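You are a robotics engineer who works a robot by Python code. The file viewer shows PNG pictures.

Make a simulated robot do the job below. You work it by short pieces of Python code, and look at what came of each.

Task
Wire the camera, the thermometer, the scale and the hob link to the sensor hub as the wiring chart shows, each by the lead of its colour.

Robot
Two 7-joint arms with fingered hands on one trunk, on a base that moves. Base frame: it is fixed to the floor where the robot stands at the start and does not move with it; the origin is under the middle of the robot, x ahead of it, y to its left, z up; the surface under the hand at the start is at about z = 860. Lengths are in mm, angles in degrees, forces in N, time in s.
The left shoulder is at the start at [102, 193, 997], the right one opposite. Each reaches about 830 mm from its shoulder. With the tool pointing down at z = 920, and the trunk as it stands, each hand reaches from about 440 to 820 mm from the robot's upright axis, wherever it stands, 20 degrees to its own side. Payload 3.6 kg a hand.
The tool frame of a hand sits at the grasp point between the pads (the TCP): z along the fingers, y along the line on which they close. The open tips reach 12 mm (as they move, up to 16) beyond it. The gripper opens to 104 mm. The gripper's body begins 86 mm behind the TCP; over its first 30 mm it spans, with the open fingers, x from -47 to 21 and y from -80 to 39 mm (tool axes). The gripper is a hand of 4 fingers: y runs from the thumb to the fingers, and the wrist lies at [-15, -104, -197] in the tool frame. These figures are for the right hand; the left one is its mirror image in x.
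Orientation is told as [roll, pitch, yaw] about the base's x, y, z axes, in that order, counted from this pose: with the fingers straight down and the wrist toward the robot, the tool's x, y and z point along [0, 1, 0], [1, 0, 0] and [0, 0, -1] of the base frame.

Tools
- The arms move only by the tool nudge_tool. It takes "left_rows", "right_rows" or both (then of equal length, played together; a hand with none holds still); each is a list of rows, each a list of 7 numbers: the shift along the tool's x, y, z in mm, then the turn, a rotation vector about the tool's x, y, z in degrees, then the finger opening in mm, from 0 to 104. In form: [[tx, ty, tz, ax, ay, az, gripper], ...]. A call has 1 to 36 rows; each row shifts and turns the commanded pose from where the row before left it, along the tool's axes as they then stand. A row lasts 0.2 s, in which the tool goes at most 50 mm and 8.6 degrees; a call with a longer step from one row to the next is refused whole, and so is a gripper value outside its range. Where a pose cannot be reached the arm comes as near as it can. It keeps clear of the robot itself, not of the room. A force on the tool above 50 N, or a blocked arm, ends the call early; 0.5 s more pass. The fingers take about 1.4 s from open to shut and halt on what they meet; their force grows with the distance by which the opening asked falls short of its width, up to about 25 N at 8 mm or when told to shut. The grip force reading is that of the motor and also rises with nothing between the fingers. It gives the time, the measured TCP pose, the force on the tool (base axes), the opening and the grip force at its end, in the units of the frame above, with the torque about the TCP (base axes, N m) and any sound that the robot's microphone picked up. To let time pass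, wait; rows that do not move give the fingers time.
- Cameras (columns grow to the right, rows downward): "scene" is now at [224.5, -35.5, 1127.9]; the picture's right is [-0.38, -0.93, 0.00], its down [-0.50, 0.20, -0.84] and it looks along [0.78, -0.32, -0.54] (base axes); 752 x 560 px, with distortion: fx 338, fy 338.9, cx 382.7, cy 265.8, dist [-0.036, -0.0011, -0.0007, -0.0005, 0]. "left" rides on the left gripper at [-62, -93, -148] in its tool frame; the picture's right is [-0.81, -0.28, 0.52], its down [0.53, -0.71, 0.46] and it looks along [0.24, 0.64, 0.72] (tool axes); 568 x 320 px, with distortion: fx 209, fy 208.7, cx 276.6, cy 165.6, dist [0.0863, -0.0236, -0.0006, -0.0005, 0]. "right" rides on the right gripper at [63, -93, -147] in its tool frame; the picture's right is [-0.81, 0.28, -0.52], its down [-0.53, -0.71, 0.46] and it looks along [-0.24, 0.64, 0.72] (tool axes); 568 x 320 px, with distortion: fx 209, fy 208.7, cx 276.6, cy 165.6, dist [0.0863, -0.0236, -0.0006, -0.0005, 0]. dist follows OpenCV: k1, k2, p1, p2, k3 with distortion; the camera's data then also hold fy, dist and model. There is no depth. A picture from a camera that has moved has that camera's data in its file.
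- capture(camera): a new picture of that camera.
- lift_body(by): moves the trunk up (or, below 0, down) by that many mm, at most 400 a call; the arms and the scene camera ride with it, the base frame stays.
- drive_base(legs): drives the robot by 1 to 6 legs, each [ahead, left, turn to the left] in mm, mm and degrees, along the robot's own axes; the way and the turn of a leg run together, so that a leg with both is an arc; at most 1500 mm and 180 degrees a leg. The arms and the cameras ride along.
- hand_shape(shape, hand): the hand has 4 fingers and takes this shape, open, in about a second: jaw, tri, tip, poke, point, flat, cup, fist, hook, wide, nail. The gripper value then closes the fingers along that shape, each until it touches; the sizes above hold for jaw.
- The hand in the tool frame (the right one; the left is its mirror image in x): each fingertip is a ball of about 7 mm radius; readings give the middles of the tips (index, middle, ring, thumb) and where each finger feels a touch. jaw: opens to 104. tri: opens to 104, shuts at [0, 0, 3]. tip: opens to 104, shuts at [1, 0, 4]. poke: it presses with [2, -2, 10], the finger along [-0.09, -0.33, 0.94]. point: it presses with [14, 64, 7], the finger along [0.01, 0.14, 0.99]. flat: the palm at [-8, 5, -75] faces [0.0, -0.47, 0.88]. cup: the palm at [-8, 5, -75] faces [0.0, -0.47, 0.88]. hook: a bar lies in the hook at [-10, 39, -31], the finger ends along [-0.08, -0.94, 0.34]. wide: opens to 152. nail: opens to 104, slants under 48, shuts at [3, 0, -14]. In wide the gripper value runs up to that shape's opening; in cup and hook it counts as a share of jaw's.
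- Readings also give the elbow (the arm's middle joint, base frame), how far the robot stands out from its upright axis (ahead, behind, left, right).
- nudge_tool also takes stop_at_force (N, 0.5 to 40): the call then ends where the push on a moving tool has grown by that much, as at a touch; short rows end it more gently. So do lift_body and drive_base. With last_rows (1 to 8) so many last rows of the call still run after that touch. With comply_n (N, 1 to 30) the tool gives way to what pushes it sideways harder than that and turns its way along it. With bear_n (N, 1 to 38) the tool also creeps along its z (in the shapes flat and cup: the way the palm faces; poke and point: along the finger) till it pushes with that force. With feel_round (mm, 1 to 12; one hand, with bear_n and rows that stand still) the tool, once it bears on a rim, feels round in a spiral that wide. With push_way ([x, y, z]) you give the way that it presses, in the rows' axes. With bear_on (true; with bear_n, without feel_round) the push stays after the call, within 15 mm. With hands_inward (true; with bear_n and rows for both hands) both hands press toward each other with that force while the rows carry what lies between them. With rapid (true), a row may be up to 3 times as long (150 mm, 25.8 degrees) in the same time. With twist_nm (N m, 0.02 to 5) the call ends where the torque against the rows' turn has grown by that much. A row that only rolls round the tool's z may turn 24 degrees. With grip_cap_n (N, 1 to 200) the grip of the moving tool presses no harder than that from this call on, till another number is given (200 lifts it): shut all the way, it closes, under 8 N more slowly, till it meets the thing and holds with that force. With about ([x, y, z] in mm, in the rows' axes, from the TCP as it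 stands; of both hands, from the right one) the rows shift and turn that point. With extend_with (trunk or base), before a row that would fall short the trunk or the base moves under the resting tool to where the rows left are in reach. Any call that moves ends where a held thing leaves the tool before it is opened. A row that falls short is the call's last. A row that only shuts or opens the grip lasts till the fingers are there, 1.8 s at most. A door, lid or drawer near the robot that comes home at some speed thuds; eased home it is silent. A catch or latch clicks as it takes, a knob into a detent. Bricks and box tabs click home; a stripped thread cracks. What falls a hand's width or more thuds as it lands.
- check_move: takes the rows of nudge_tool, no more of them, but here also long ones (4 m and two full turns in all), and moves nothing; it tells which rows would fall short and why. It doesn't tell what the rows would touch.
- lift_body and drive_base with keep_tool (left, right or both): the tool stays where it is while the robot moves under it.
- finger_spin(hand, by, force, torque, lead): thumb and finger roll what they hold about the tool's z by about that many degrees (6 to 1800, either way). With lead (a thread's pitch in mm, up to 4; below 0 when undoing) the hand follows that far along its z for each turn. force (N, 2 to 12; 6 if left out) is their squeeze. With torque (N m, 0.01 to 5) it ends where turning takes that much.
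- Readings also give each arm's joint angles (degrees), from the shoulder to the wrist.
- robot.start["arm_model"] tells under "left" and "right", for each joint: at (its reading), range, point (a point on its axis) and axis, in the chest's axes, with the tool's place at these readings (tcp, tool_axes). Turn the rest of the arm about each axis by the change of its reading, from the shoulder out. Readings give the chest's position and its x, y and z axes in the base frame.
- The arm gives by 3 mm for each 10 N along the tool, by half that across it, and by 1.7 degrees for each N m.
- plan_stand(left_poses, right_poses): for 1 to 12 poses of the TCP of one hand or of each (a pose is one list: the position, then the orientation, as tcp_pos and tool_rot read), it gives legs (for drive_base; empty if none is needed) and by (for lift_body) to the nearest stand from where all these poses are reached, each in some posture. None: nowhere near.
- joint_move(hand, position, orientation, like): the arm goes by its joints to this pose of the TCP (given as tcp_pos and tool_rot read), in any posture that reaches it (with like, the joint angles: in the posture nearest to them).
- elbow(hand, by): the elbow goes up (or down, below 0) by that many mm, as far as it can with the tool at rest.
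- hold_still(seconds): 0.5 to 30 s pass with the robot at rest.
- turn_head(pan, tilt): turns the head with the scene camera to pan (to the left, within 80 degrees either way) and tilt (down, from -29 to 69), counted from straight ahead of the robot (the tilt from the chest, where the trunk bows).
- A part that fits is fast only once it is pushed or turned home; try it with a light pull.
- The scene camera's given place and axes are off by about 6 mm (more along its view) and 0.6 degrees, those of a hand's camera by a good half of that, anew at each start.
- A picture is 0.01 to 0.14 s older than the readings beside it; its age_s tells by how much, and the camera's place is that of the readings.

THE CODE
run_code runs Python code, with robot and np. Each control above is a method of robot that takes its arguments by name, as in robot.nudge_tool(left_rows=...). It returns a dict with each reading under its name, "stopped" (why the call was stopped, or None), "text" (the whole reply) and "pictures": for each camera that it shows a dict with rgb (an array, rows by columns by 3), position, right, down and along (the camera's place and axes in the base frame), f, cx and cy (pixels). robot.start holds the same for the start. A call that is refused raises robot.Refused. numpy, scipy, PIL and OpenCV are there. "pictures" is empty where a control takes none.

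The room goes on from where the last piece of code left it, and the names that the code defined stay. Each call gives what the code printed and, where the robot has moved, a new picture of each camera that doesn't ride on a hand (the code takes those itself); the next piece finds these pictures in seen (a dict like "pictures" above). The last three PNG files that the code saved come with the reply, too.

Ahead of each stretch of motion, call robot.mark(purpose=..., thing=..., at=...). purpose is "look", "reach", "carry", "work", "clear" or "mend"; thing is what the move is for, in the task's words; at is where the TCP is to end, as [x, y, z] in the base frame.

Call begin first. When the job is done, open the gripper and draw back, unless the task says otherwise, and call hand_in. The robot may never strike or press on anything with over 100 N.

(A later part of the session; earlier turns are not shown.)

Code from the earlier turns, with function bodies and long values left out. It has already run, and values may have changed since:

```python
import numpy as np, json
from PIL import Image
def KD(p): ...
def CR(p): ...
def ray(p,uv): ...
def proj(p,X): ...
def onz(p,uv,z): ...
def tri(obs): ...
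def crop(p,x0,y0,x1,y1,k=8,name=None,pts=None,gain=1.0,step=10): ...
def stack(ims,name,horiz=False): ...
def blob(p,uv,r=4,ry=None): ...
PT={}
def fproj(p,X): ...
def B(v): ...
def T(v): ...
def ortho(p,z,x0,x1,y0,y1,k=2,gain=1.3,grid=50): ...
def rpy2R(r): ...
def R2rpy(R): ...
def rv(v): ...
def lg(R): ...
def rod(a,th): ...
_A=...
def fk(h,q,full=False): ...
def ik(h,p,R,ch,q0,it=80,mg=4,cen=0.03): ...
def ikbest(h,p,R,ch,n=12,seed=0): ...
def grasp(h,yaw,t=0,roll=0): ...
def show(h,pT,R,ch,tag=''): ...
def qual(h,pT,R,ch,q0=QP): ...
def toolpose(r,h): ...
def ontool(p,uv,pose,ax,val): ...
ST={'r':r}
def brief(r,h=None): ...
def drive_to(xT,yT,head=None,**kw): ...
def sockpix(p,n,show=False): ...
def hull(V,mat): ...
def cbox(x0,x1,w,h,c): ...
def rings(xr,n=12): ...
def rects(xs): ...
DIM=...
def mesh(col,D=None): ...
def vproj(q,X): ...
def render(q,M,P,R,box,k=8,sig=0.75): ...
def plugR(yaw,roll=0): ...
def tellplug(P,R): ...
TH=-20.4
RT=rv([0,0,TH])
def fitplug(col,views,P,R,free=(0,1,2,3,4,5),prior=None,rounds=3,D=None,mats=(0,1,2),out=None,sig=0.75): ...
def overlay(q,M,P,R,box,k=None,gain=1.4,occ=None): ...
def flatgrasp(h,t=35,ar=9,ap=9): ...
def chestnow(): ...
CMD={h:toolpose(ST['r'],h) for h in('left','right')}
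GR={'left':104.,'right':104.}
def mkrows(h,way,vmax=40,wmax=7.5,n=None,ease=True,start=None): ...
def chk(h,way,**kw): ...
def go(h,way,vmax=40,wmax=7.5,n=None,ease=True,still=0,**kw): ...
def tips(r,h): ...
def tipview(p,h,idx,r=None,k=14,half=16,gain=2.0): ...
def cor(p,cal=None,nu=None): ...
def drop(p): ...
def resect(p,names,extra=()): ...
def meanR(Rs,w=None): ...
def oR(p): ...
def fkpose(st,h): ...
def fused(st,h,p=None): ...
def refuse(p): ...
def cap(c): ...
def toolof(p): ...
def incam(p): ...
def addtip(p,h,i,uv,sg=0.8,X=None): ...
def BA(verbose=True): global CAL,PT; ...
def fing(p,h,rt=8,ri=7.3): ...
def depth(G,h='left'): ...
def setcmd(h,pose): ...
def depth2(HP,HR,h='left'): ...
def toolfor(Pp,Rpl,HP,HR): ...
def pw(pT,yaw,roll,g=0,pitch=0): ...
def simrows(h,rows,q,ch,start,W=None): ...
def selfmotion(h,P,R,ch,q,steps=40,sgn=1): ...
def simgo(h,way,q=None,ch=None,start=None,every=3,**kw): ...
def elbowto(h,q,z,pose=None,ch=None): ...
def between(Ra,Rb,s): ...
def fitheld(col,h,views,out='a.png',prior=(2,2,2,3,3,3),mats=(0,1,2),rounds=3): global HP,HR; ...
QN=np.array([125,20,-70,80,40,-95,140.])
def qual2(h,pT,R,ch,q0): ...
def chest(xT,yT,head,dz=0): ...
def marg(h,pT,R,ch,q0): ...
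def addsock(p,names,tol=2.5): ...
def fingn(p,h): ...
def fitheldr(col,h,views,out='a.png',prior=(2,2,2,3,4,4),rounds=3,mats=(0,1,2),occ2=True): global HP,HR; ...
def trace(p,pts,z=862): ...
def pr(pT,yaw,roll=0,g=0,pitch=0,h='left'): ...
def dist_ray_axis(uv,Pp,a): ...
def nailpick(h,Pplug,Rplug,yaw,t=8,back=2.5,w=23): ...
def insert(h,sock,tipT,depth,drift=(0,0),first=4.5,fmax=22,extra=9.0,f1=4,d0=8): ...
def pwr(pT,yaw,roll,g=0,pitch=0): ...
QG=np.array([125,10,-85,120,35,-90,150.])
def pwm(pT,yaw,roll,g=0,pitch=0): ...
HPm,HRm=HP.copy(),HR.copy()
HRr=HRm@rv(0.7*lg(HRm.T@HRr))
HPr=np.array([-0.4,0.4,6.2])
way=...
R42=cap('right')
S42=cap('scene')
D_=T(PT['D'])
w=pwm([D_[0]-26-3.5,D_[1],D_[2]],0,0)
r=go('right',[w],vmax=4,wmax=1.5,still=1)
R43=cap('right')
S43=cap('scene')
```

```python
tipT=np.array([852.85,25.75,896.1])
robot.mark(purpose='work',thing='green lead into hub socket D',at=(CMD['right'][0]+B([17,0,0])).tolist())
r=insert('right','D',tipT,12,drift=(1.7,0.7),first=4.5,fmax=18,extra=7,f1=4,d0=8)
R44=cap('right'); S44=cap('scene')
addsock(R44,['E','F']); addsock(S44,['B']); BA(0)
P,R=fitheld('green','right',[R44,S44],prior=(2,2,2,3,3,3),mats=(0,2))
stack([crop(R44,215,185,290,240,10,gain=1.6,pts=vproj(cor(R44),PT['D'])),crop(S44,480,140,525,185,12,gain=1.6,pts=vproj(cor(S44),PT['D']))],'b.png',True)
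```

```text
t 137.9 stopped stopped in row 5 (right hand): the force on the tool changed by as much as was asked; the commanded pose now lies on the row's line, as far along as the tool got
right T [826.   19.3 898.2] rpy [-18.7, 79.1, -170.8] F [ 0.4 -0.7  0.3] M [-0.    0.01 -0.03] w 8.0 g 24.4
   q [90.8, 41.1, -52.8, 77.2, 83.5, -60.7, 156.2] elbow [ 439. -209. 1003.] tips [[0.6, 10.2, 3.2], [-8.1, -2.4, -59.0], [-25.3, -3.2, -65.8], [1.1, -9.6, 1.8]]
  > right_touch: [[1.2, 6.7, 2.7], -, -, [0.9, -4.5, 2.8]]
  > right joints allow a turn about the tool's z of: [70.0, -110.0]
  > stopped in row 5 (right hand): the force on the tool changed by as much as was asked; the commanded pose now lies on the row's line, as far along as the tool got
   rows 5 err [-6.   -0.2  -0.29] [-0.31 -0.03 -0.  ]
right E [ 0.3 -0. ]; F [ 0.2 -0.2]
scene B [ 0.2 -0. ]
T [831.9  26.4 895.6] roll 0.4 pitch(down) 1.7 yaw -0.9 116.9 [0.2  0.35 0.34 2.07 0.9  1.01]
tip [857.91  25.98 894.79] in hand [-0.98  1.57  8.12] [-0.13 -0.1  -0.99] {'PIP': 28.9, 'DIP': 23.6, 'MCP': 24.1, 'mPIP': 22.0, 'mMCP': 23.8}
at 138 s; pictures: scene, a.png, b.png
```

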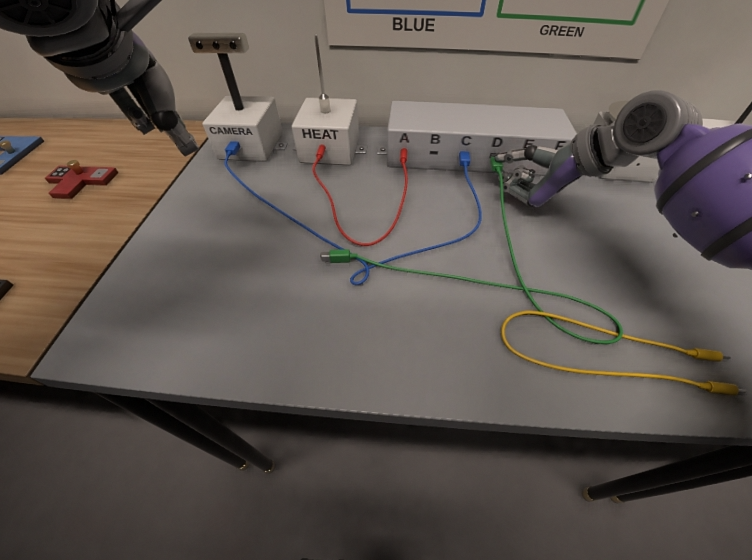

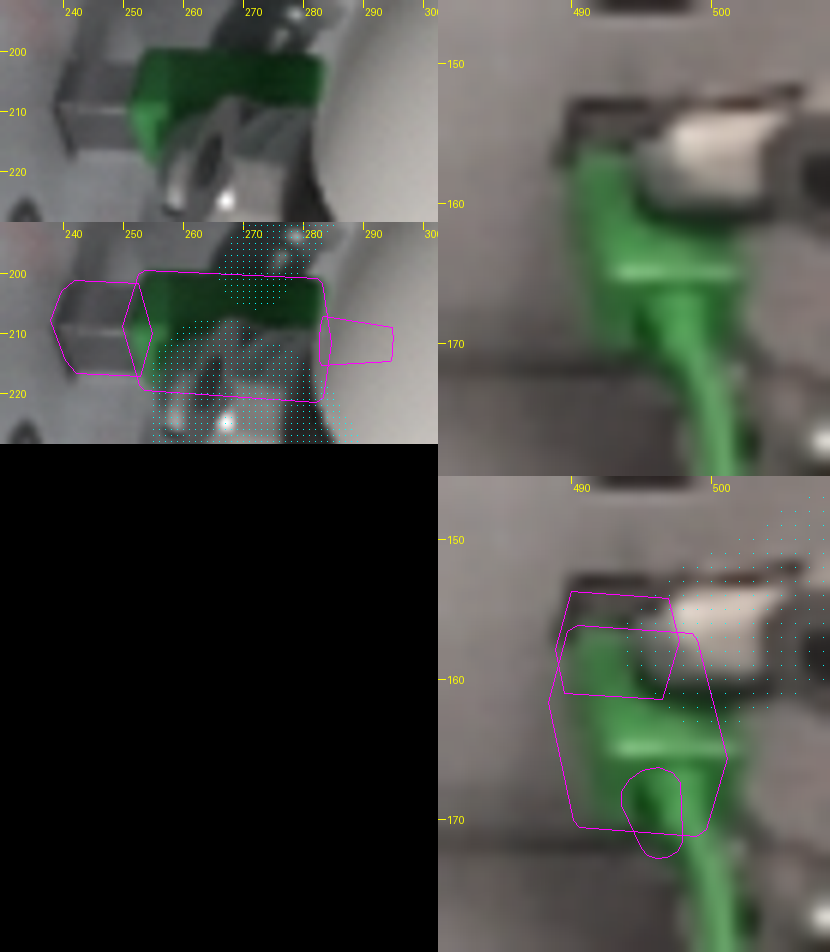

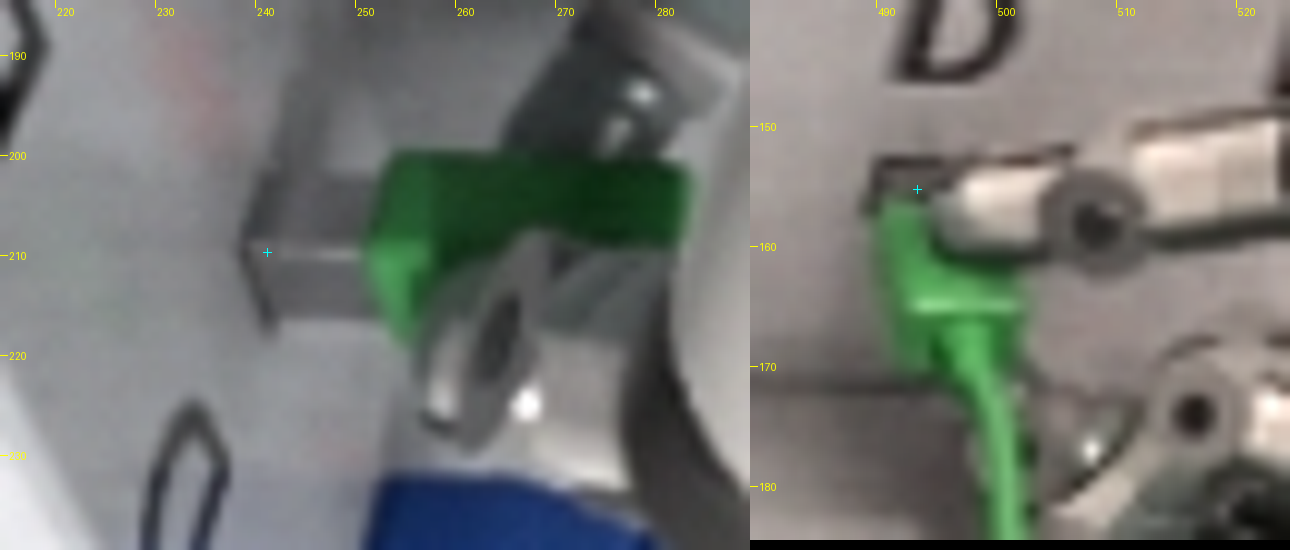

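```python
np.set_printoptions(linewidth=200)
for S in (S42,S43,S44):
    g=S['rgb'].astype(float).mean(2); print(vproj(cor(S),PT['D'])); print(np.arange(486,501)); print(g[150:161,486:501].round().astype(int))
for Rr in (R42,R44):
    g=Rr['rgb'].astype(float).mean(2); u=vproj(cor(Rr),PT['D'])[0]; print(u); x0=int(u[0])-6; print(np.arange(x0,x0+14)); print(g[197:222,x0:x0+14].round().astype(int))
print(DIM['green'])
def rect(q,c,w,h,dx=0):
    return vproj(q,np.array([c+B([dx,sy*w/2,sz*h/2]) for sy,sz in ((1,1),(-1,1),(-1,-1),(1,-1))]))
for q in (S44,R44):
    print(rect(cor(q),PT['D'],13,9)); u0=vproj(cor(q),PT['D'])[0]
    print('per mm x,y,z',[(vproj(cor(q),PT['D']+B(e))[0]-u0).round(2) for e in np.eye(3)])
```

```text
[[493.33 155.28]]
[486 487 488 489 490 491 492 493 494 495 496 497 498 499 500]
[[104 104 106 106 105 105 102 101 100 101 103 102 101  99  97]
 [102 101 103 105 105 104 104 102 101 101 102 102 100 100  99]
 [101 100 102 104  99 100 103 101 100  99 101 101 100 100  99]
 [102 101 103 101  65  42  42  47  52  55  57  61  80  98  98]
 [101 104 106  96  45  13  19  22  21  20  19  30  79  99  98]
 [102 103 107  88  39  17  20  18  16  15  17  40  91 101  97]
 [101 104 104  74  26  12  12  15  13  14  22  54  93  81  73]
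 [100 100  97  62  29  24  25  39  38  39  38  59  69  54  59]
 [ 98  97  95  87  85  82  71  75  72  70  60  54  58  74 115]
 [ 98  98  99  99  98  99  77  71  69  62  45  53  72 102 142]
 [ 97  97  96  96  94  92  75  67  67  58  44  73  86 101 130]]
[[493.36 155.3 ]]
[486 487 488 489 490 491 492 493 494 495 496 497 498 499 500]
[[101 100  98  95  94  92  92  90  88  88  90  90  90  90  88]
 [101  99  97  96  93  92  92  88  87  89  90  90  90  88  89]
 [ 98  96  96  98  89  89  89  87  88  87  89  88  88  89  89]
 [ 97  96  98  93  59  36  37  39  42  47  48  54  70  84  88]
 [ 96  94  98  88  38   9  10  11  12  15  34  49  56  85  93]
 [ 95  94  95  78  33  47  62  61  61  58  57  51  55  80  79]
 [ 92  90  91  63  29  53  61  54  54  53  54  80 142 155 154]
 [ 89  88  85  54  32  56  62  51  31  56  75 112 148 144 139]
 [ 87  84  83  74  65  69  73  68  43  68  80  95 123 128 124]
 [ 86  85  85  83  73  68  67  67  51  58  72  79 102 114 115]
 [ 85  81  74  76  67  63  60  61  46  45  62  68  76  88  98]]
[[493.44 155.32]]
[486 487 488 489 490 491 492 493 494 495 496 497 498 499 500]
[[100  99  97  94  91  89  89  86  83  86  89  90  86  86  86]
 [100  98  96  93  90  87  87  83  78  82  89  90  89  87  88]
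 [ 97  95  93  93  85  83  82  82  75  77  83  82  75  83  95]
 [ 95  93  92  88  58  35  34  38  39  40  56  57  55  68  70]
 [ 94  92  92  86  45  48  55  52  52  53  50  60  94 113 118]
 [ 94  93  89  76  38  44  54  52  51  45  47  93 143 148 143]
 [ 91  87  85  59  41  56  54  46  39  67  84 103 136 140 133]
 [ 89  86  79  52  41  63  67  66  60  65  78  89 114 121 115]
 [ 87  82  78  68  58  62  61  59  52  53  65  71  84 100 107]
 [ 86  85  80  76  62  57  58  55  49  39  59  65  73  83  89]
 [ 87  82  75  71  60  57  58  57  55  28  39  51  52  51  51]]
[225.63 207.62]
[219 220 221 222 223 224 225 226 227 228 229 230 231 232]
[[91 91 91 91 91 91 91 88 88 87 89 88 88 86]
 [90 91 90 90 89 89 87 87 88 87 89 88 89 89]
 [90 89 88 88 88 85 80 87 87 87 88 89 89 90]
 [91 89 89 88 86 79 64 82 86 85 88 89 90 88]
 [91 91 92 90 87 72 45 67 83 84 84 86 89 90]
 [92 92 92 91 84 59 35 53 81 86 86 88 90 90]
 [93 92 90 88 80 50 32 41 69 86 88 89 91 91]
 [92 90 88 87 71 43 34 37 57 82 91 90 92 92]
 [89 89 89 84 59 37 34 35 47 75 91 93 94 94]
 [92 91 91 80 51 35 35 36 38 60 86 93 93 94]
 [92 92 90 73 43 34 36 36 36 48 77 91 92 93]
 [91 91 89 72 44 34 35 36 35 41 74 91 94 93]
 [91 91 89 79 54 37 36 36 35 46 78 93 94 94]
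 [92 91 90 87 71 46 37 36 38 56 86 93 93 93]
 [94 93 92 92 82 56 36 35 40 67 90 92 94 94]
 [94 93 91 92 90 73 42 34 46 75 92 92 93 94]
 [96 93 92 93 92 84 58 38 54 84 93 91 92 93]
 [96 95 96 95 94 90 74 46 60 88 92 93 93 93]
 [95 96 97 95 94 95 86 66 73 92 94 92 93 93]
 [96 96 96 96 95 93 90 82 83 92 92 91 91 92]
 [96 96 96 97 94 94 93 89 89 92 91 92 93 92]
 [97 96 97 96 98 97 95 94 93 94 94 93 94 93]
 [97 97 97 96 98 98 95 95 96 95 96 95 94 94]
 [96 95 96 98 98 96 95 96 96 96 96 95 94 93]
 [97 96 99 97 97 97 95 95 94 95 96 94 93 93]]
[241.25 209.78]
[235 236 237 238 239 240 241 242 243 244 245 246 247 248]
[[85 83 82 81 82 83 80 70 59 58 57 55 58 66]
 [83 83 81 79 79 80 76 65 56 57 57 55 61 69]
 [83 81 78 77 77 78 73 60 55 56 55 56 61 70]
 [82 77 76 73 74 73 68 56 52 54 54 57 63 71]
 [82 77 76 72 72 68 62 58 50 53 54 57 64 72]
 [81 77 74 71 71 61 50 49 47 52 56 57 58 62]
 [81 79 76 73 71 58 43 43 47 52 57 58 55 53]
 [82 79 75 74 69 53 42 45 50 56 57 55 54 53]
 [81 79 76 73 63 45 42 45 51 57 59 55 55 53]
 [80 78 76 74 60 41 42 47 53 57 57 55 53 53]
 [80 77 75 71 49 40 42 48 54 58 58 54 53 52]
 [80 76 74 69 46 43 47 52 57 58 57 56 52 50]
 [79 76 73 63 49 60 64 62 66 65 63 63 63 61]
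 [81 80 77 64 43 56 63 62 70 69 69 73 79 82]
 [83 80 79 71 48 50 58 59 59 59 61 61 63 64]
 [83 79 78 72 56 45 55 56 55 57 58 60 60 60]
 [84 80 77 74 64 47 52 55 56 56 59 60 61 62]
 [83 81 78 75 69 50 46 55 57 59 60 61 62 62]
 [83 80 78 76 74 58 41 54 57 58 61 62 62 62]
 [82 81 79 79 75 66 44 52 65 66 68 70 70 68]
 [85 83 82 80 80 71 56 62 85 88 91 92 91 92]
 [89 86 83 82 81 79 70 74 89 93 96 97 96 97]
 [90 86 84 83 83 83 81 84 90 90 93 94 95 94]
 [90 87 84 85 84 85 88 89 90 91 91 92 93 92]
 [92 88 88 87 87 89 91 91 92 92 92 92 91 93]]
{'L': 28, 'W': 15.7, 'H': 11.5, 'tl': 12, 'tw': 12, 'th': 8}
[[490.29 152.8 ]
 [497.88 153.2 ]
 [496.56 157.81]
 [489.06 157.41]]
per mm x,y,z [array([-0.08, -0.32]), array([-0.58, -0.03]), array([ 0.14, -0.51])]
[[241.66 218.32]
 [238.16 209.31]
 [240.84 201.2 ]
 [244.11 210.21]]
per mm x,y,z [array([-1.06, -0.02]), array([0.26, 0.69]), array([-0.29,  0.9 ])]
at 138 s; pictures: none, as the robot has not moved
```

```python
Pt,Rt=toolof(R44); print(T(Pt),T(fused(ST['r'],'right')[0]))
setcmd('right',(Pt,Rt)); P0_,R0_=CMD['right']
robot.mark(purpose='work',thing='green lead into hub socket D',at=(P0_+B([14,0,1])).tolist())
r=go('right',[(P0_+B([-0.6,0.1,0.9]),R0_,0),(P0_+B([1.0,0.1,1.0]),R0_,0),(P0_+B([6.0,0.1,1.0]),R0_,0)],vmax=1.6,ease=False,stop_at_force=5)
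if not r['stopped']:
    r=go('right',[(P0_+B([8.5,0.35,1.0]),R0_,0),(P0_+B([15.5,1.6,1.4]),R0_,0),(P0_+B([19,1.8,1.5]),R0_,0)],vmax=2,ease=False,stop_at_force=18)
R45=cap('right'); S45=cap('scene')
addsock(R45,['E','F']); BA(0)
print(T(toolof(R45)[0]))
stack([crop(R45,215,185,290,240,10,gain=1.6,pts=vproj(cor(R45),PT['D'])),crop(S45,480,140,525,185,12,gain=1.6,pts=vproj(cor(S45),PT['D']))],'b.png',True)
```

```text
[827.63  19.86 898.53] [827.33  19.98 898.97]
t 139.5 stopped stopped in row 5 (right hand): the force on the tool changed by as much as was asked; the commanded pose now lies on the row's line, as far along as the tool got
right T [829.3  20.1 899.3] rpy [-18.9, 79.0, -170.8] F [-2.   0.6 -0.5] M [0.02 0.01 0.03] w 8.0 g 25.2
   q [91.0, 40.7, -52.7, 76.6, 83.5, -61.0, 156.0] elbow [ 438. -208. 1003.] tips [[0.6, 10.2, 3.2], [-8.1, -2.4, -59.0], [-25.3, -3.2, -65.8], [1.1, -9.6, 1.8]]
  > right_touch: [[1.4, 7.6, 2.5], -, -, [1.0, -5.7, 2.6]]
  > right joints allow a turn about the tool's z of: [60.0, -110.0]
  > stopped in row 5 (right hand): the force on the tool changed by as much as was asked; the commanded pose now lies on the row's line, as far along as the tool got
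   rows 5 err [-4.34  0.17 -0.23] [-0.01  0.05  0.14]
right E [ 0.1 -0.1]; F [0.2 0. ]
[829.14  20.49 899.67]
at 139 s; pictures: scene, b.png
```

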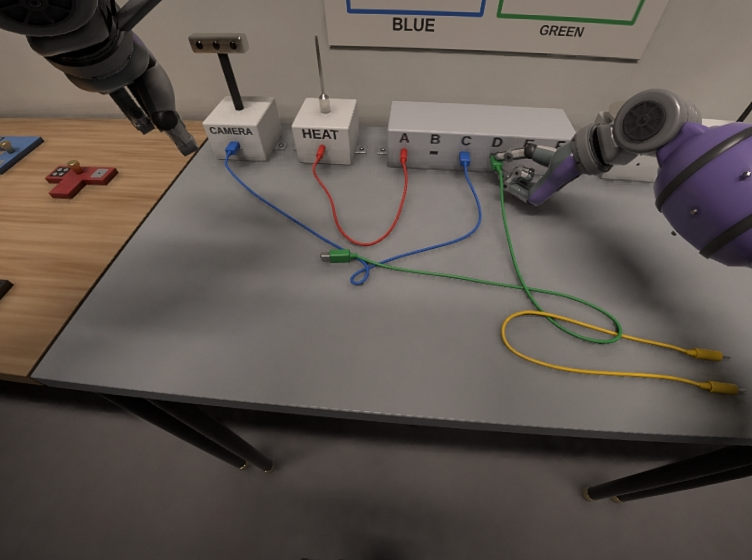

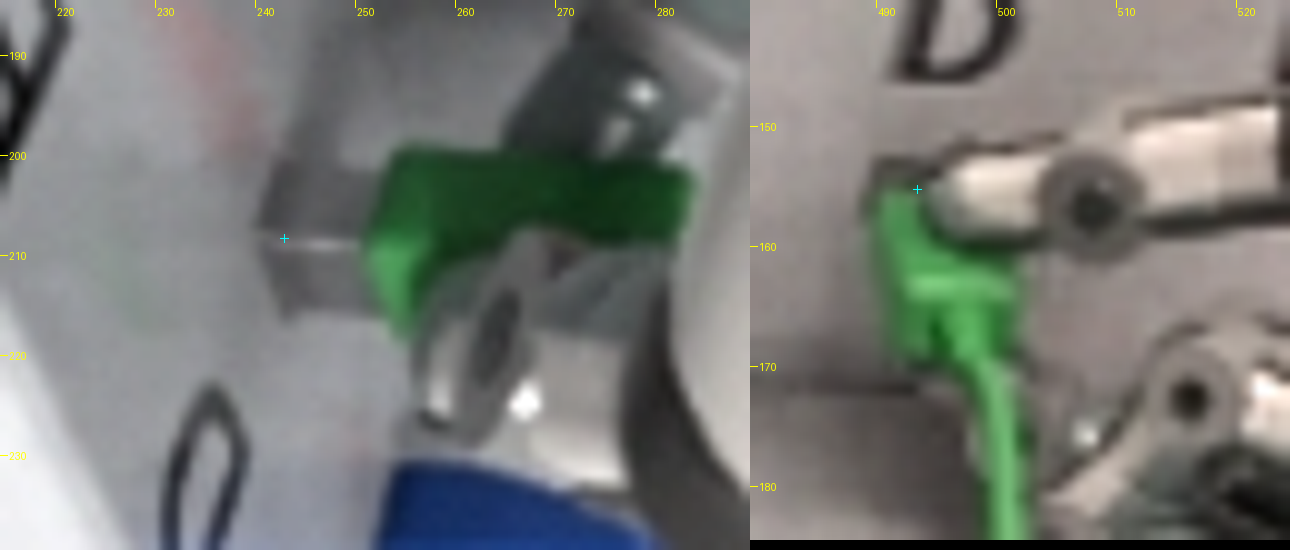

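```python
addsock(S45,['B']); BA(0)
HP=np.array([-1.5,1.3,6.7])
D0=dict(DIM['green']); DIM['green']=dict(D0,tl=10.4)
P,R=fitheld('green','right',[R45,S45],prior=(1,1,1,3,3,3),mats=(0,1,2))
DIM['green']=D0
print('mouth point',T(P+R@[24.4,0,0]),T(PT['D']))
stack([crop(Rr,230,192,290,226,10,gain=2.0,pts=vproj(cor(Rr),PT['D'])) for Rr in (R43,R44,R45)],'b.png',False)
```

```text
scene B [ 0.1 -0. ]
T [832.7  25.9 897.3] roll 3.5 pitch(down) 3.6 yaw 0.3 255.8 [0.14 0.17 0.16 1.16 0.51 0.49]
tip [857.02  26.03 895.76] in hand [-0.83  1.23  6.71] [-0.1  -0.15 -0.98] {'PIP': 28.4, 'DIP': 23.6, 'MCP': 22.5, 'mPIP': 22.4, 'mMCP': 23.2}
mouth point [857.02  26.03 895.76] [856.26  25.4  896.19]
at 139 s; pictures: a.png, b.png
```

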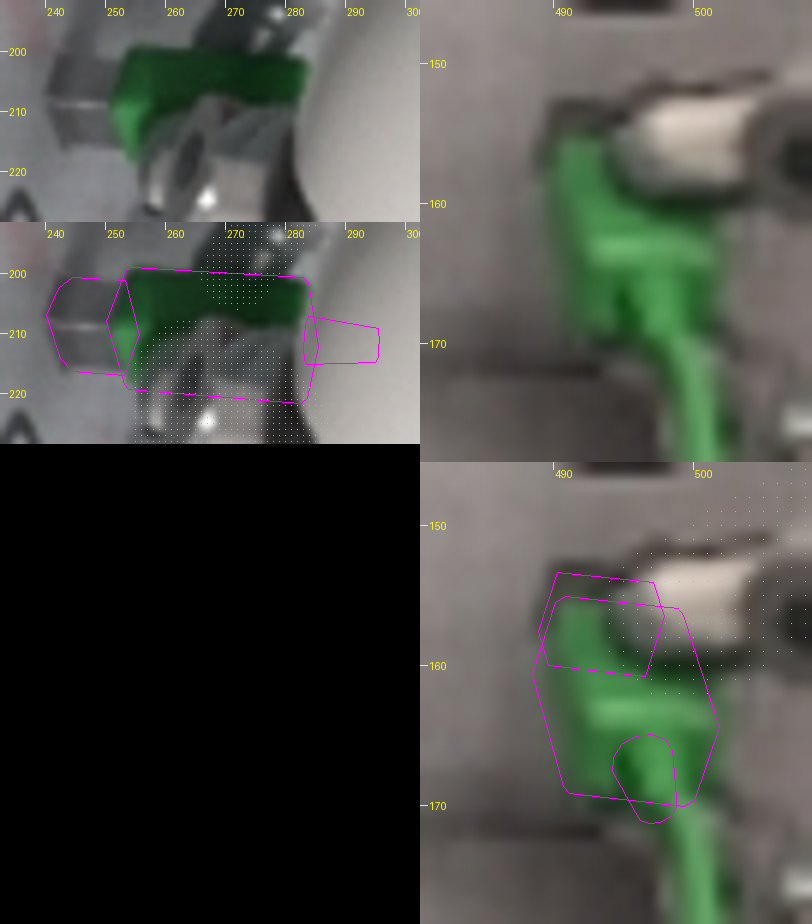

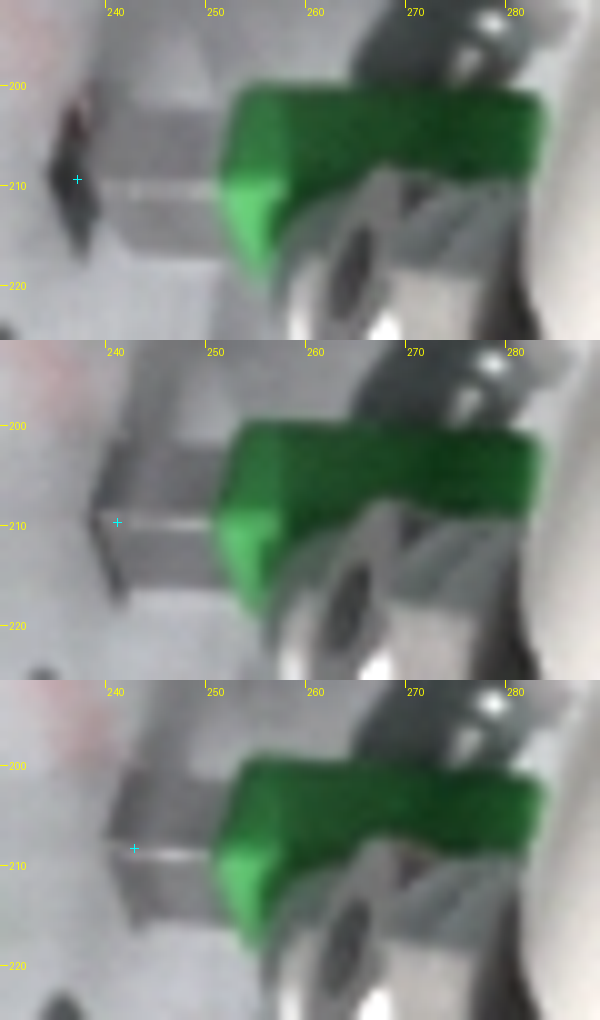

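```python
Pt,Rt=toolof(R45); setcmd('right',(Pt,Rt)); P0_,R0_=CMD['right']
robot.mark(purpose='work',thing='green lead into hub socket D',at=(P0_+B([11,0,-1])).tolist())
r=go('right',[(P0_+B([1.5,-0.1,-0.9]),R0_,0),(P0_+B([6.5,0.2,-0.9]),R0_,0),(P0_+B([13,1.3,-0.6]),R0_,0),(P0_+B([16.5,1.5,-0.5]),R0_,0)],vmax=1.8,ease=False,stop_at_force=16)
R46=cap('right'); S46=cap('scene')
addsock(R46,['E','F']); addsock(S46,['B']); BA(0)
print(T(toolof(R46)[0]))
stack([crop(R46,215,185,290,240,10,gain=1.6,pts=vproj(cor(R46),PT['D'])),crop(S46,480,140,525,185,12,gain=1.6,pts=vproj(cor(S46),PT['D']))],'b.png',True)
```

```text
t 141.9 stopped None
right T [840.7  19.6 899.6] rpy [-19.4, 78.7, -171.4] F [-11.   -2.   -0.5] M [0.   0.04 0.01] w 7.2 g 24.8
   q [92.5, 38.3, -52.6, 71.7, 84.0, -61.9, 153.4] elbow [ 447. -199. 1011.] tips [[1.1, 12.2, 3.6], [-8.1, -2.4, -59.0], [-25.3, -3.2, -65.8], [-1.3, -7.8, 1.1]]
  > right_touch: [[0.2, 9.2, 3.2], -, -, [-0.3, -4.1, 3.1]]
  > right joints allow a turn about the tool's z of: [50.0, -110.0]
  > heard: snap
   rows 10 err [-4.93 -2.42  0.43] [-0.07  0.28  0.  ]
right E [ 0.3 -0.9]; F [-0.  -0.9]
scene B [ 0.2 -0. ]
[841.36  19.8  899.37]
at 142 s; pictures: scene, b.png
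```

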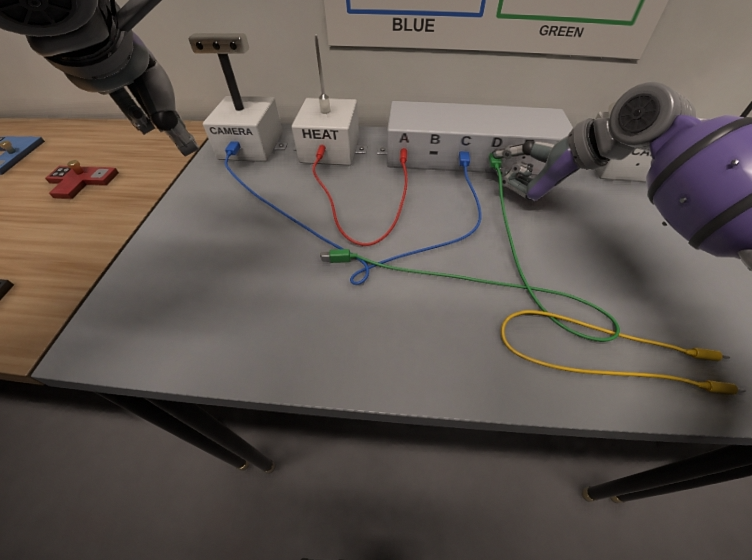

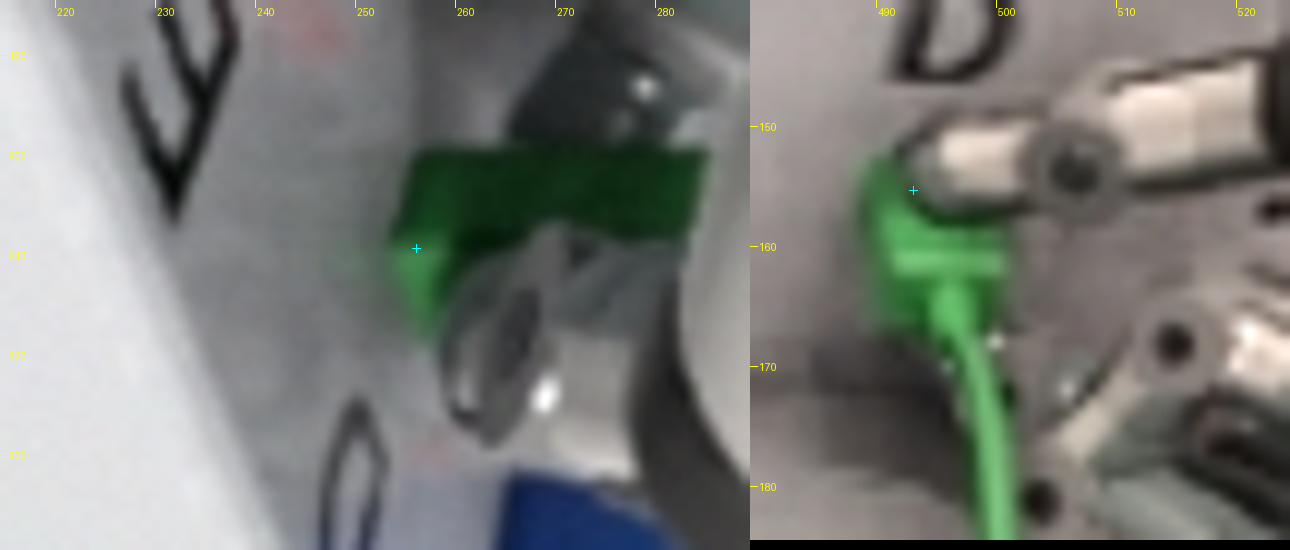

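```python
P0_,R0_=CMD['right']
robot.mark(purpose='work',thing='green lead in hub socket D: light test pull',at=(P0_+B([-8,-1.5,0])).tolist())
r=go('right',[(P0_+B([-8,-1.5,-0.2]),R0_,0)],vmax=3,ease=False,still=2)
R47=cap('right'); addsock(R47,['E','F']); BA(0); print(T(toolof(R47)[0]))
crop(R47,215,185,290,240,10,'b.png',gain=1.6,pts=vproj(cor(R47),PT['D']))
print(QN,QG)
```

```text
t 142.9 stopped None
right T [837.9  19.8 897.9] rpy [-18.5, 79.1, -170.6] F [ 2.2  0.8 -2.3] M [-0.02 -0.02 -0.02] w 6.6 g 24.8
   q [91.8, 39.0, -52.4, 73.3, 83.5, -61.3, 154.1] elbow [ 445. -201. 1006.] tips [[1.3, 11.1, 3.5], [-8.1, -2.4, -59.0], [-25.3, -3.2, -65.8], [-0.5, -8.4, 3.5]]
  > left_mean force: [0.21, 0.05, -0.4]
  > right_mean force: [2.96, 0.33, -1.51]
  > right_touch: [[1.0, 7.5, 2.8], -, -, [1.2, -4.8, 3.2]]
  > right joints allow a turn about the tool's z of: [60.0, -110.0]
   rows 5 err [ 0.31 -0.67 -1.07] [-0.02 -0.16 -0.08]
right E: rejected [ 1.36 -2.18]; F [ 0.6 -2. ]
[839.35  20.05 898.6 ]
[125.  20. -70.  80.  40. -95. 140.] [125.  10. -85. 120.  35. -90. 150.]
at 143 s; pictures: scene, b.png
```

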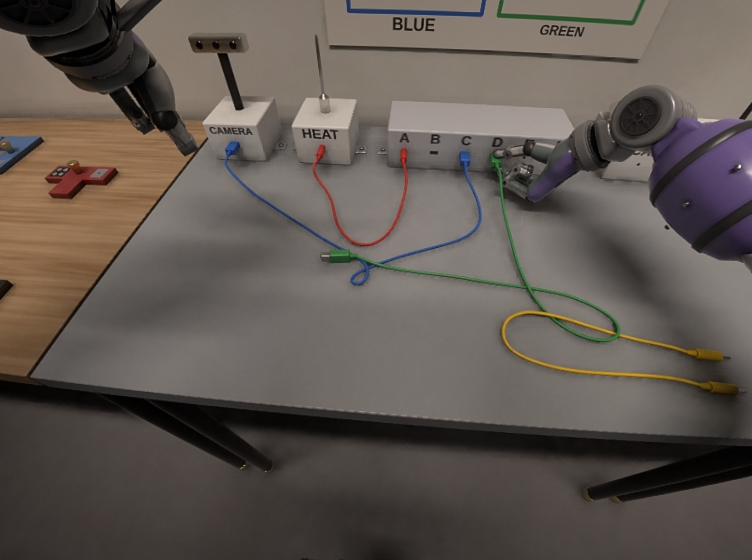

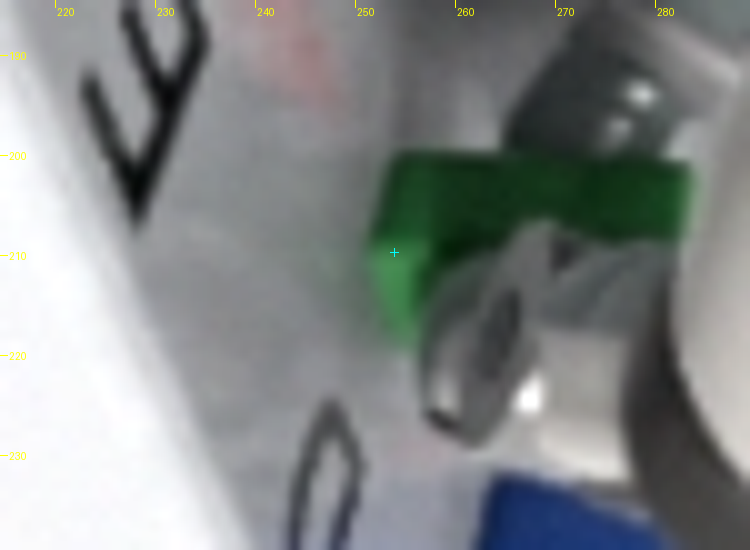

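```python
setcmd('right',toolof(R47)); P0_,R0_=CMD['right']
print('cam rel plug',T(cor(R47)['position'])-T(PT['D']),'wrist',T(P0_+R0_@[-15,-104,-197])-T(PT['D']))
bx,by=133.6,170.6
for park in [pwm([bx+470,by-300,1020],10,40,16),pwm([bx+470,by-300,1020],25,50,16),pwm([bx+490,by-280,1000],20,40,16)]:
    way=[(P0_+B([-8,-24,3]),R0_,16),(P0_+B([-30,-50,30]),R0_,16),park]
    GR['right']=16; simgo('right',way,every=0); GR['right']=0
    print(T(park[0]),T(park[0]+park[1]@[-15,-104,-197]))
S47=cap('scene')
ortho(S47,863,420,870,-260,300,k=2).save('a.png')
```

```text
cam rel plug [ -54.61 -147.19  112.55] wrist [-138.99 -130.89  140.87]
  min elbow z 1007 max err 0.0 0.0 min margin 13.4 end [ 96.  86. -44. 131.  82. -87. 155.]
[ 600.37 -132.43 1025.25] [ 471.67 -156.1  1206.15]
  min elbow z 1007 max err 0.0 0.0 min margin 13.2 end [ 95.  87. -44. 131.  79. -83. 137.]
[ 600.87 -132.31 1025.59] [ 469.39 -159.99 1203.91]
  min elbow z 1007 max err 0.0 0.0 min margin 17.4 end [ 94.  82. -46. 126.  81. -82. 144.]
[ 620.95 -112.95 1005.25] [ 498.31 -158.6  1186.15]
at 143 s; pictures: a.png
```

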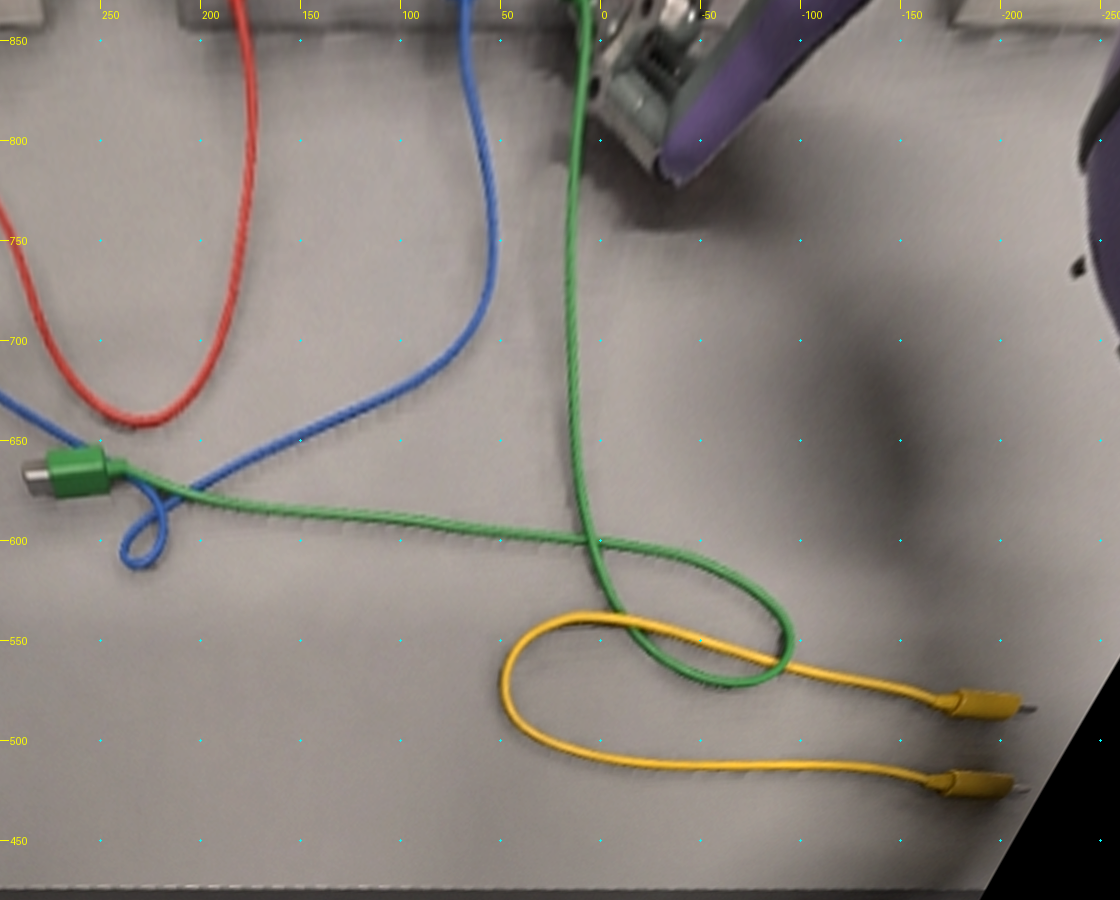

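```python
HPn=np.array([-5.4,-1.3,-12.3]); HRn=grasp('left',0,8.5,0).T@RT
def prn(pT,yaw,roll=0,g=0,pitch=0): return (*toolfor(B(pT),RT@rv([0,0,yaw])@rv([0,pitch,0])@rv([-roll,0,0]),HPn,HRn),g)
print(ST['r']['left_joint angles'],ST['r']['chest position'],chest(133.6,170.6,-20.2,116)[0], ST['r']['trunk travel left (down, up)'])
pick=prn([514,-186,866],-93,4); insE=prn([848,-26.5,896],0,4); insS=prn([848,-223.4,896],0,8)
import itertools
res=[]
for hd,d,y,dz in itertools.product([0,-10,-20,-30],[80,110,140,165,190],[-120,-60,0,60],[116,170]):
    ch=chest(d,y,TH+hd,dz)
    m1=max((marg('left',T(pick[0]),pick[1],ch,q0)[:2] for q0 in (QN,QG)),key=lambda a:a[0])
    m2=marg('left',T(insE[0]),insE[1],ch,QN)[:2]
    res.append((hd,d,y,dz,round(m1[0]),round(m1[1]),round(m2[0]),round(m2[1])))
for a in sorted(res,key=lambda a:-min(a[4],a[6]))[:15]: print(a)
print()
for a in sorted(res,key=lambda a:-a[4])[:10]: print(a)
print()
for a in sorted(res,key=lambda a:-a[6])[:10]: print(a)
```

```text
[144.3, 62.3, -100.1, 119.3, 66.3, -89.3, 98.6] [242.4, 91.3, 1128.2] [ 229.19   97.49 1125.5 ] [-350.0, 186.0]
(-20, 140, -60, 170, 16, 1049, 17, 1118)
(-30, 110, -60, 170, 14, 1058, 16, 1111)
(0, 190, -120, 170, 14, 1041, 12, 1121)
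(-20, 140, 0, 116, 13, 1057, 12, 1093)
(0, 165, -120, 116, 11, 1066, 11, 1097)
(-10, 165, -120, 170, 11, 1042, 15, 1107)
(-10, 190, -60, 170, 11, 1031, 11, 1103)
(-30, 80, -60, 116, 11, 1057, 15, 1090)
(-30, 140, 0, 170, 12, 1045, 11, 1104)
(-30, 165, 60, 170, 10, 1045, 12, 1114)
(-20, 165, 0, 170, 12, 1044, 9, 1125)
(-10, 140, -120, 116, 8, 1056, 11, 1081)
(-10, 190, -120, 170, 8, 1023, 8, 1089)
(-20, 140, -120, 170, 8, 1047, 13, 1101)
(-20, 165, -60, 170, 10, 1032, 8, 1093)

(0, 80, -120, 170, 32, 1059, -1, 0)
(0, 80, -60, 170, 31, 1060, -1, 0)
(0, 80, -60, 116, 28, 1063, -1, 0)
(0, 110, -60, 170, 28, 1061, -1, 0)
(-10, 80, -60, 170, 28, 1064, -1, 0)
(-10, 80, 0, 170, 28, 1066, -1, 0)
(0, 110, -120, 170, 26, 1058, -1, 0)
(0, 110, -60, 116, 26, 1069, -1, 0)
(-10, 80, 0, 116, 26, 1070, -1, 0)
(-20, 80, 60, 170, 26, 1071, -1, 0)

(-20, 140, -60, 170, 16, 1049, 17, 1118)
(-30, 110, -60, 170, 14, 1058, 16, 1111)
(-10, 165, -120, 170, 11, 1042, 15, 1107)
(-30, 80, -60, 116, 11, 1057, 15, 1090)
(-30, 110, -120, 170, 5, 1064, 14, 1103)
(-20, 140, -120, 170, 8, 1047, 13, 1101)
(0, 190, -120, 170, 14, 1041, 12, 1121)
(-20, 140, 0, 116, 13, 1057, 12, 1093)
(-30, 165, 60, 170, 10, 1045, 12, 1114)
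(0, 165, -120, 116, 11, 1066, 11, 1097)
at 143 s; pictures: none, as the robot has not moved
```

```python
def chest2(x,y,hd,dz):
    c=chest(x,y,TH+hd,dz); return c[0]+rv([0,0,TH+hd])@[13,0,1],c[1]
pick1=prn([514,-186,866],-93,4); pick2=prn([475,-183,866],-93,0); insE=prn([848,-26.5,896],0,2)
res=[]
for hd,d,y,dz in itertools.product([-10,-20,-30],[85,105,125,145],[-90,-60,-30,0,30],[116,170]):
    ch=chest2(d,y,hd,dz)
    m2=marg('left',T(insE[0]),insE[1],ch,QN)[:2]
    if m2[0]<6: continue
    m1=marg('left',T(pick1[0]),pick1[1],ch,QG)[:2]; m3=marg('left',T(pick2[0]),pick2[1],ch,QG)[:2]
    res.append((hd,d,y,dz,round(m1[0]),round(m1[1]),round(m3[0]),round(m3[1]),round(m2[0]),round(m2[1])))
for dz in (116,170):
    for a in sorted([a for a in res if a[3]==dz],key=lambda a:-min(a[4],a[6]+4,a[8]))[:8]: print(a)
print(_A['left']['rg'].T)
```

```text
(-10, 125, -90, 116, 12, 1061, 4, 1012, 10, 1096)
(-20, 105, -60, 116, 12, 1055, 2, 1010, 12, 1086)
(-30, 85, -30, 116, 12, 1053, 2, 1012, 10, 1082)
(-10, 145, -90, 116, 9, 1051, 1, 1015, 6, 1074)
(-10, 145, -60, 116, 14, 1056, 1, 1015, 10, 1084)
(-20, 125, -30, 116, 12, 1051, 1, 1024, 6, 1077)
(-20, 145, 30, 116, 12, 1054, 1, 1029, 10, 1096)
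(-30, 105, 30, 116, 13, 1054, 1, 1022, 9, 1097)
(-20, 125, -90, 170, 12, 1049, 4, 997, 15, 1108)
(-30, 85, -90, 170, 10, 1067, 4, 1026, 19, 1116)
(-30, 105, -60, 170, 12, 1055, 4, 1007, 13, 1105)
(-30, 105, -30, 170, 16, 1055, 4, 1008, 15, 1119)
(-30, 105, -90, 170, 8, 1057, 2, 1010, 12, 1101)
(-20, 145, -90, 170, 9, 1035, 1, 995, 8, 1093)
(-20, 145, -60, 170, 12, 1037, 1, 1001, 10, 1099)
(-20, 145, -30, 170, 12, 1042, 1, 999, 14, 1112)
[[ -66.  -23. -147.    2. -164. -115. -172.]
 [ 170.  147.  147.  144.  164.  115.  172.]]
at 143 s; pictures: none, as the robot has not moved
```

```python
Pl,Rl=fused(ST['r'],'left'); ql=np.array(ST['r']['left_joint angles'])
def moved(pose,x0,y0,h0,x1,y1,h1,dz=0):
    Rz=rv([0,0,h1-h0]); return B([x1,y1,0])+Rz@(pose[0]-B([x0,y0,0]))+[0,0,dz],Rz@pose[1]
for (d,y,hd) in [(150,-120,0),(150,-100,0),(160,-110,0),(135,-75,-10),(125,-60,-15)]:
    print('stand',d,y,hd)
    ch=chest2(d,y,hd,116); st=moved((Pl,Rl),133.6,170.6,0.2,d,y,hd)
    pre=prn([514,-186,866+18],-93,4,23); pk=prn([514,-186,866],-93,4,23)
    mid=prn([560,-120,960],-80,4,23)
    q=simgo('left',[mid,pre,pk],ql,ch,st,0)
    way=[prn([514,-186,896],-93,4),prn([620,-130,930],-55,4),prn([750,-50,925],-12,3),prn([848,-26.5,896],0,2)]
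    q=simgo('left',way,q,ch,pk[:2],0)
```

```text
stand 150 -120 0
  min elbow z 1134 max err 0.0 0.0 min margin 9.3 end [ 127.   14. -108.  133.   49.  -85.  126.]
  min elbow z 1093 max err 3.9 0.3 min margin 2.8 end [ 119.  -17. -106.    5.   70.  -92.  115.]
stand 150 -100 0
  min elbow z 1136 max err 0.0 0.0 min margin 12.2 end [ 127.   10. -108.  130.   50.  -85.  126.]
  min elbow z 1101 max err 5.3 1.7 min margin 10.3 end [ 121.  -13. -106.   17.   71.  -94.  123.]
stand 160 -110 0
  min elbow z 1136 max err 0.0 0.0 min margin 9.1 end [ 127.   11. -108.  133.   50.  -86.  128.]
  min elbow z 1103 max err 0.0 0.0 min margin 10.1 end [ 121.  -11. -106.   20.   71.  -96.  123.]
stand 135 -75 -10
  min elbow z 1134 max err 0.0 0.0 min margin 10.5 end [ 127.   17. -108.  131.   51.  -87.  130.]
  min elbow z 1104 max err 0.0 0.0 min margin 9.0 end [ 121.   -3. -106.   21.   71.  -97.  125.]
stand 125 -60 -15
  min elbow z 1133 max err 0.0 0.0 min margin 10.4 end [ 127.   20. -108.  130.   51.  -88.  130.]
  min elbow z 1107 max err 0.0 0.0 min margin 8.4 end [ 122.    4. -106.   26.   72.  -98.  128.]
at 143 s; pictures: none, as the robot has not moved
```

```python
P0_,R0_=CMD['right']
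park=pwm([bx+460,by-320,1015],30,50,20)
robot.mark(purpose='clear',thing='green lead in hub socket D',at=park[0].tolist())
r=robot.nudge_tool(right_rows=[[0,0,0,0,0,0,16]]); GR['right']=16; brief(r,'right')
setcmd('right',fused(r,'right')); P0_,R0_=CMD['right']
way=[(P0_+B([-3,-12,1.5]),R0_,16),(P0_+B([-9,-28,4]),R0_,16),(P0_+B([-32,-56,32]),R0_,18),park]
simgo('right',way,every=0)
r=go('right',way[:2],vmax=9,ease=False,stop_at_force=6)
if not r['stopped']: r=go('right',way[2:],vmax=40)
S48=cap('scene'); crop(S48,440,125,560,200,8,'a.png',gain=1.4)
```

```text
t 144.2 stopped None
right T [839.3  18.8 898.2] rpy [-18.6, 79.0, -170.8] F [ 0.1  0.1 -0.2] M [ 0.   -0.01  0.03] w 15.9 g 0.0
   q [91.8, 39.2, -52.4, 73.4, 83.6, -61.4, 154.2] elbow [ 446. -202. 1006.] tips [[0.2, 14.6, 3.5], [-8.4, -3.4, -54.0], [-25.0, -4.8, -60.5], [-0.1, -15.4, 2.5]]
  > left_mean force: [-0.09, 0.31, -0.02]
  > right_mean force: [1.14, -0.24, -0.44]
  > right joints allow a turn about the tool's z of: [60.0, -110.0]
  min elbow z 1007 max err 0.0 0.0 min margin 15.2 end [ 90.  95. -43. 129.  84. -74. 126.]
t 145.8 stopped None
right T [830.5  -9.6 901.4] rpy [-18.6, 79.0, -170.8] F [ 0.2 -0.9  0.2] M [-0.    0.03  0.  ] w 17.2 g 0.0
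   q [90.5, 42.7, -50.5, 74.7, 85.9, -62.7, 151.6] elbow [ 430. -216. 1007.] tips [[0.2, 14.6, 3.5], [-9.0, -4.2, -47.2], [-24.7, -6.6, -56.7], [-0.1, -15.4, 2.5]]
  > right joints allow a turn about the tool's z of: [60.0, -200.0]
   rows 4 err [ 1.47 -0.31 -1.25] [-0.   -0.01  0.  ]
t 148.9 stopped None
right T [ 590.6 -154.6 1020. ] rpy [38.2, 30.9, -86.9] F [-1.   0.1  0.2] M [ 0.01 -0.01 -0.04] w 19.9 g 0.0
   q [87.9, 95.4, -40.9, 128.9, 84.2, -73.4, 125.4] elbow [ 215. -335. 1144.] tips [[0.6, 17.6, 4.0], [-8.5, -4.0, -46.7], [-24.7, -6.6, -56.7], [0.0, -18.3, 3.2]]
  > right joints allow a turn about the tool's z of: [60.0, -60.0]
   rows 13 err [-0.49 -2.08 -0.59] [-0.08 -0.04  0.52]
at 149 s; pictures: scene, a.png
```

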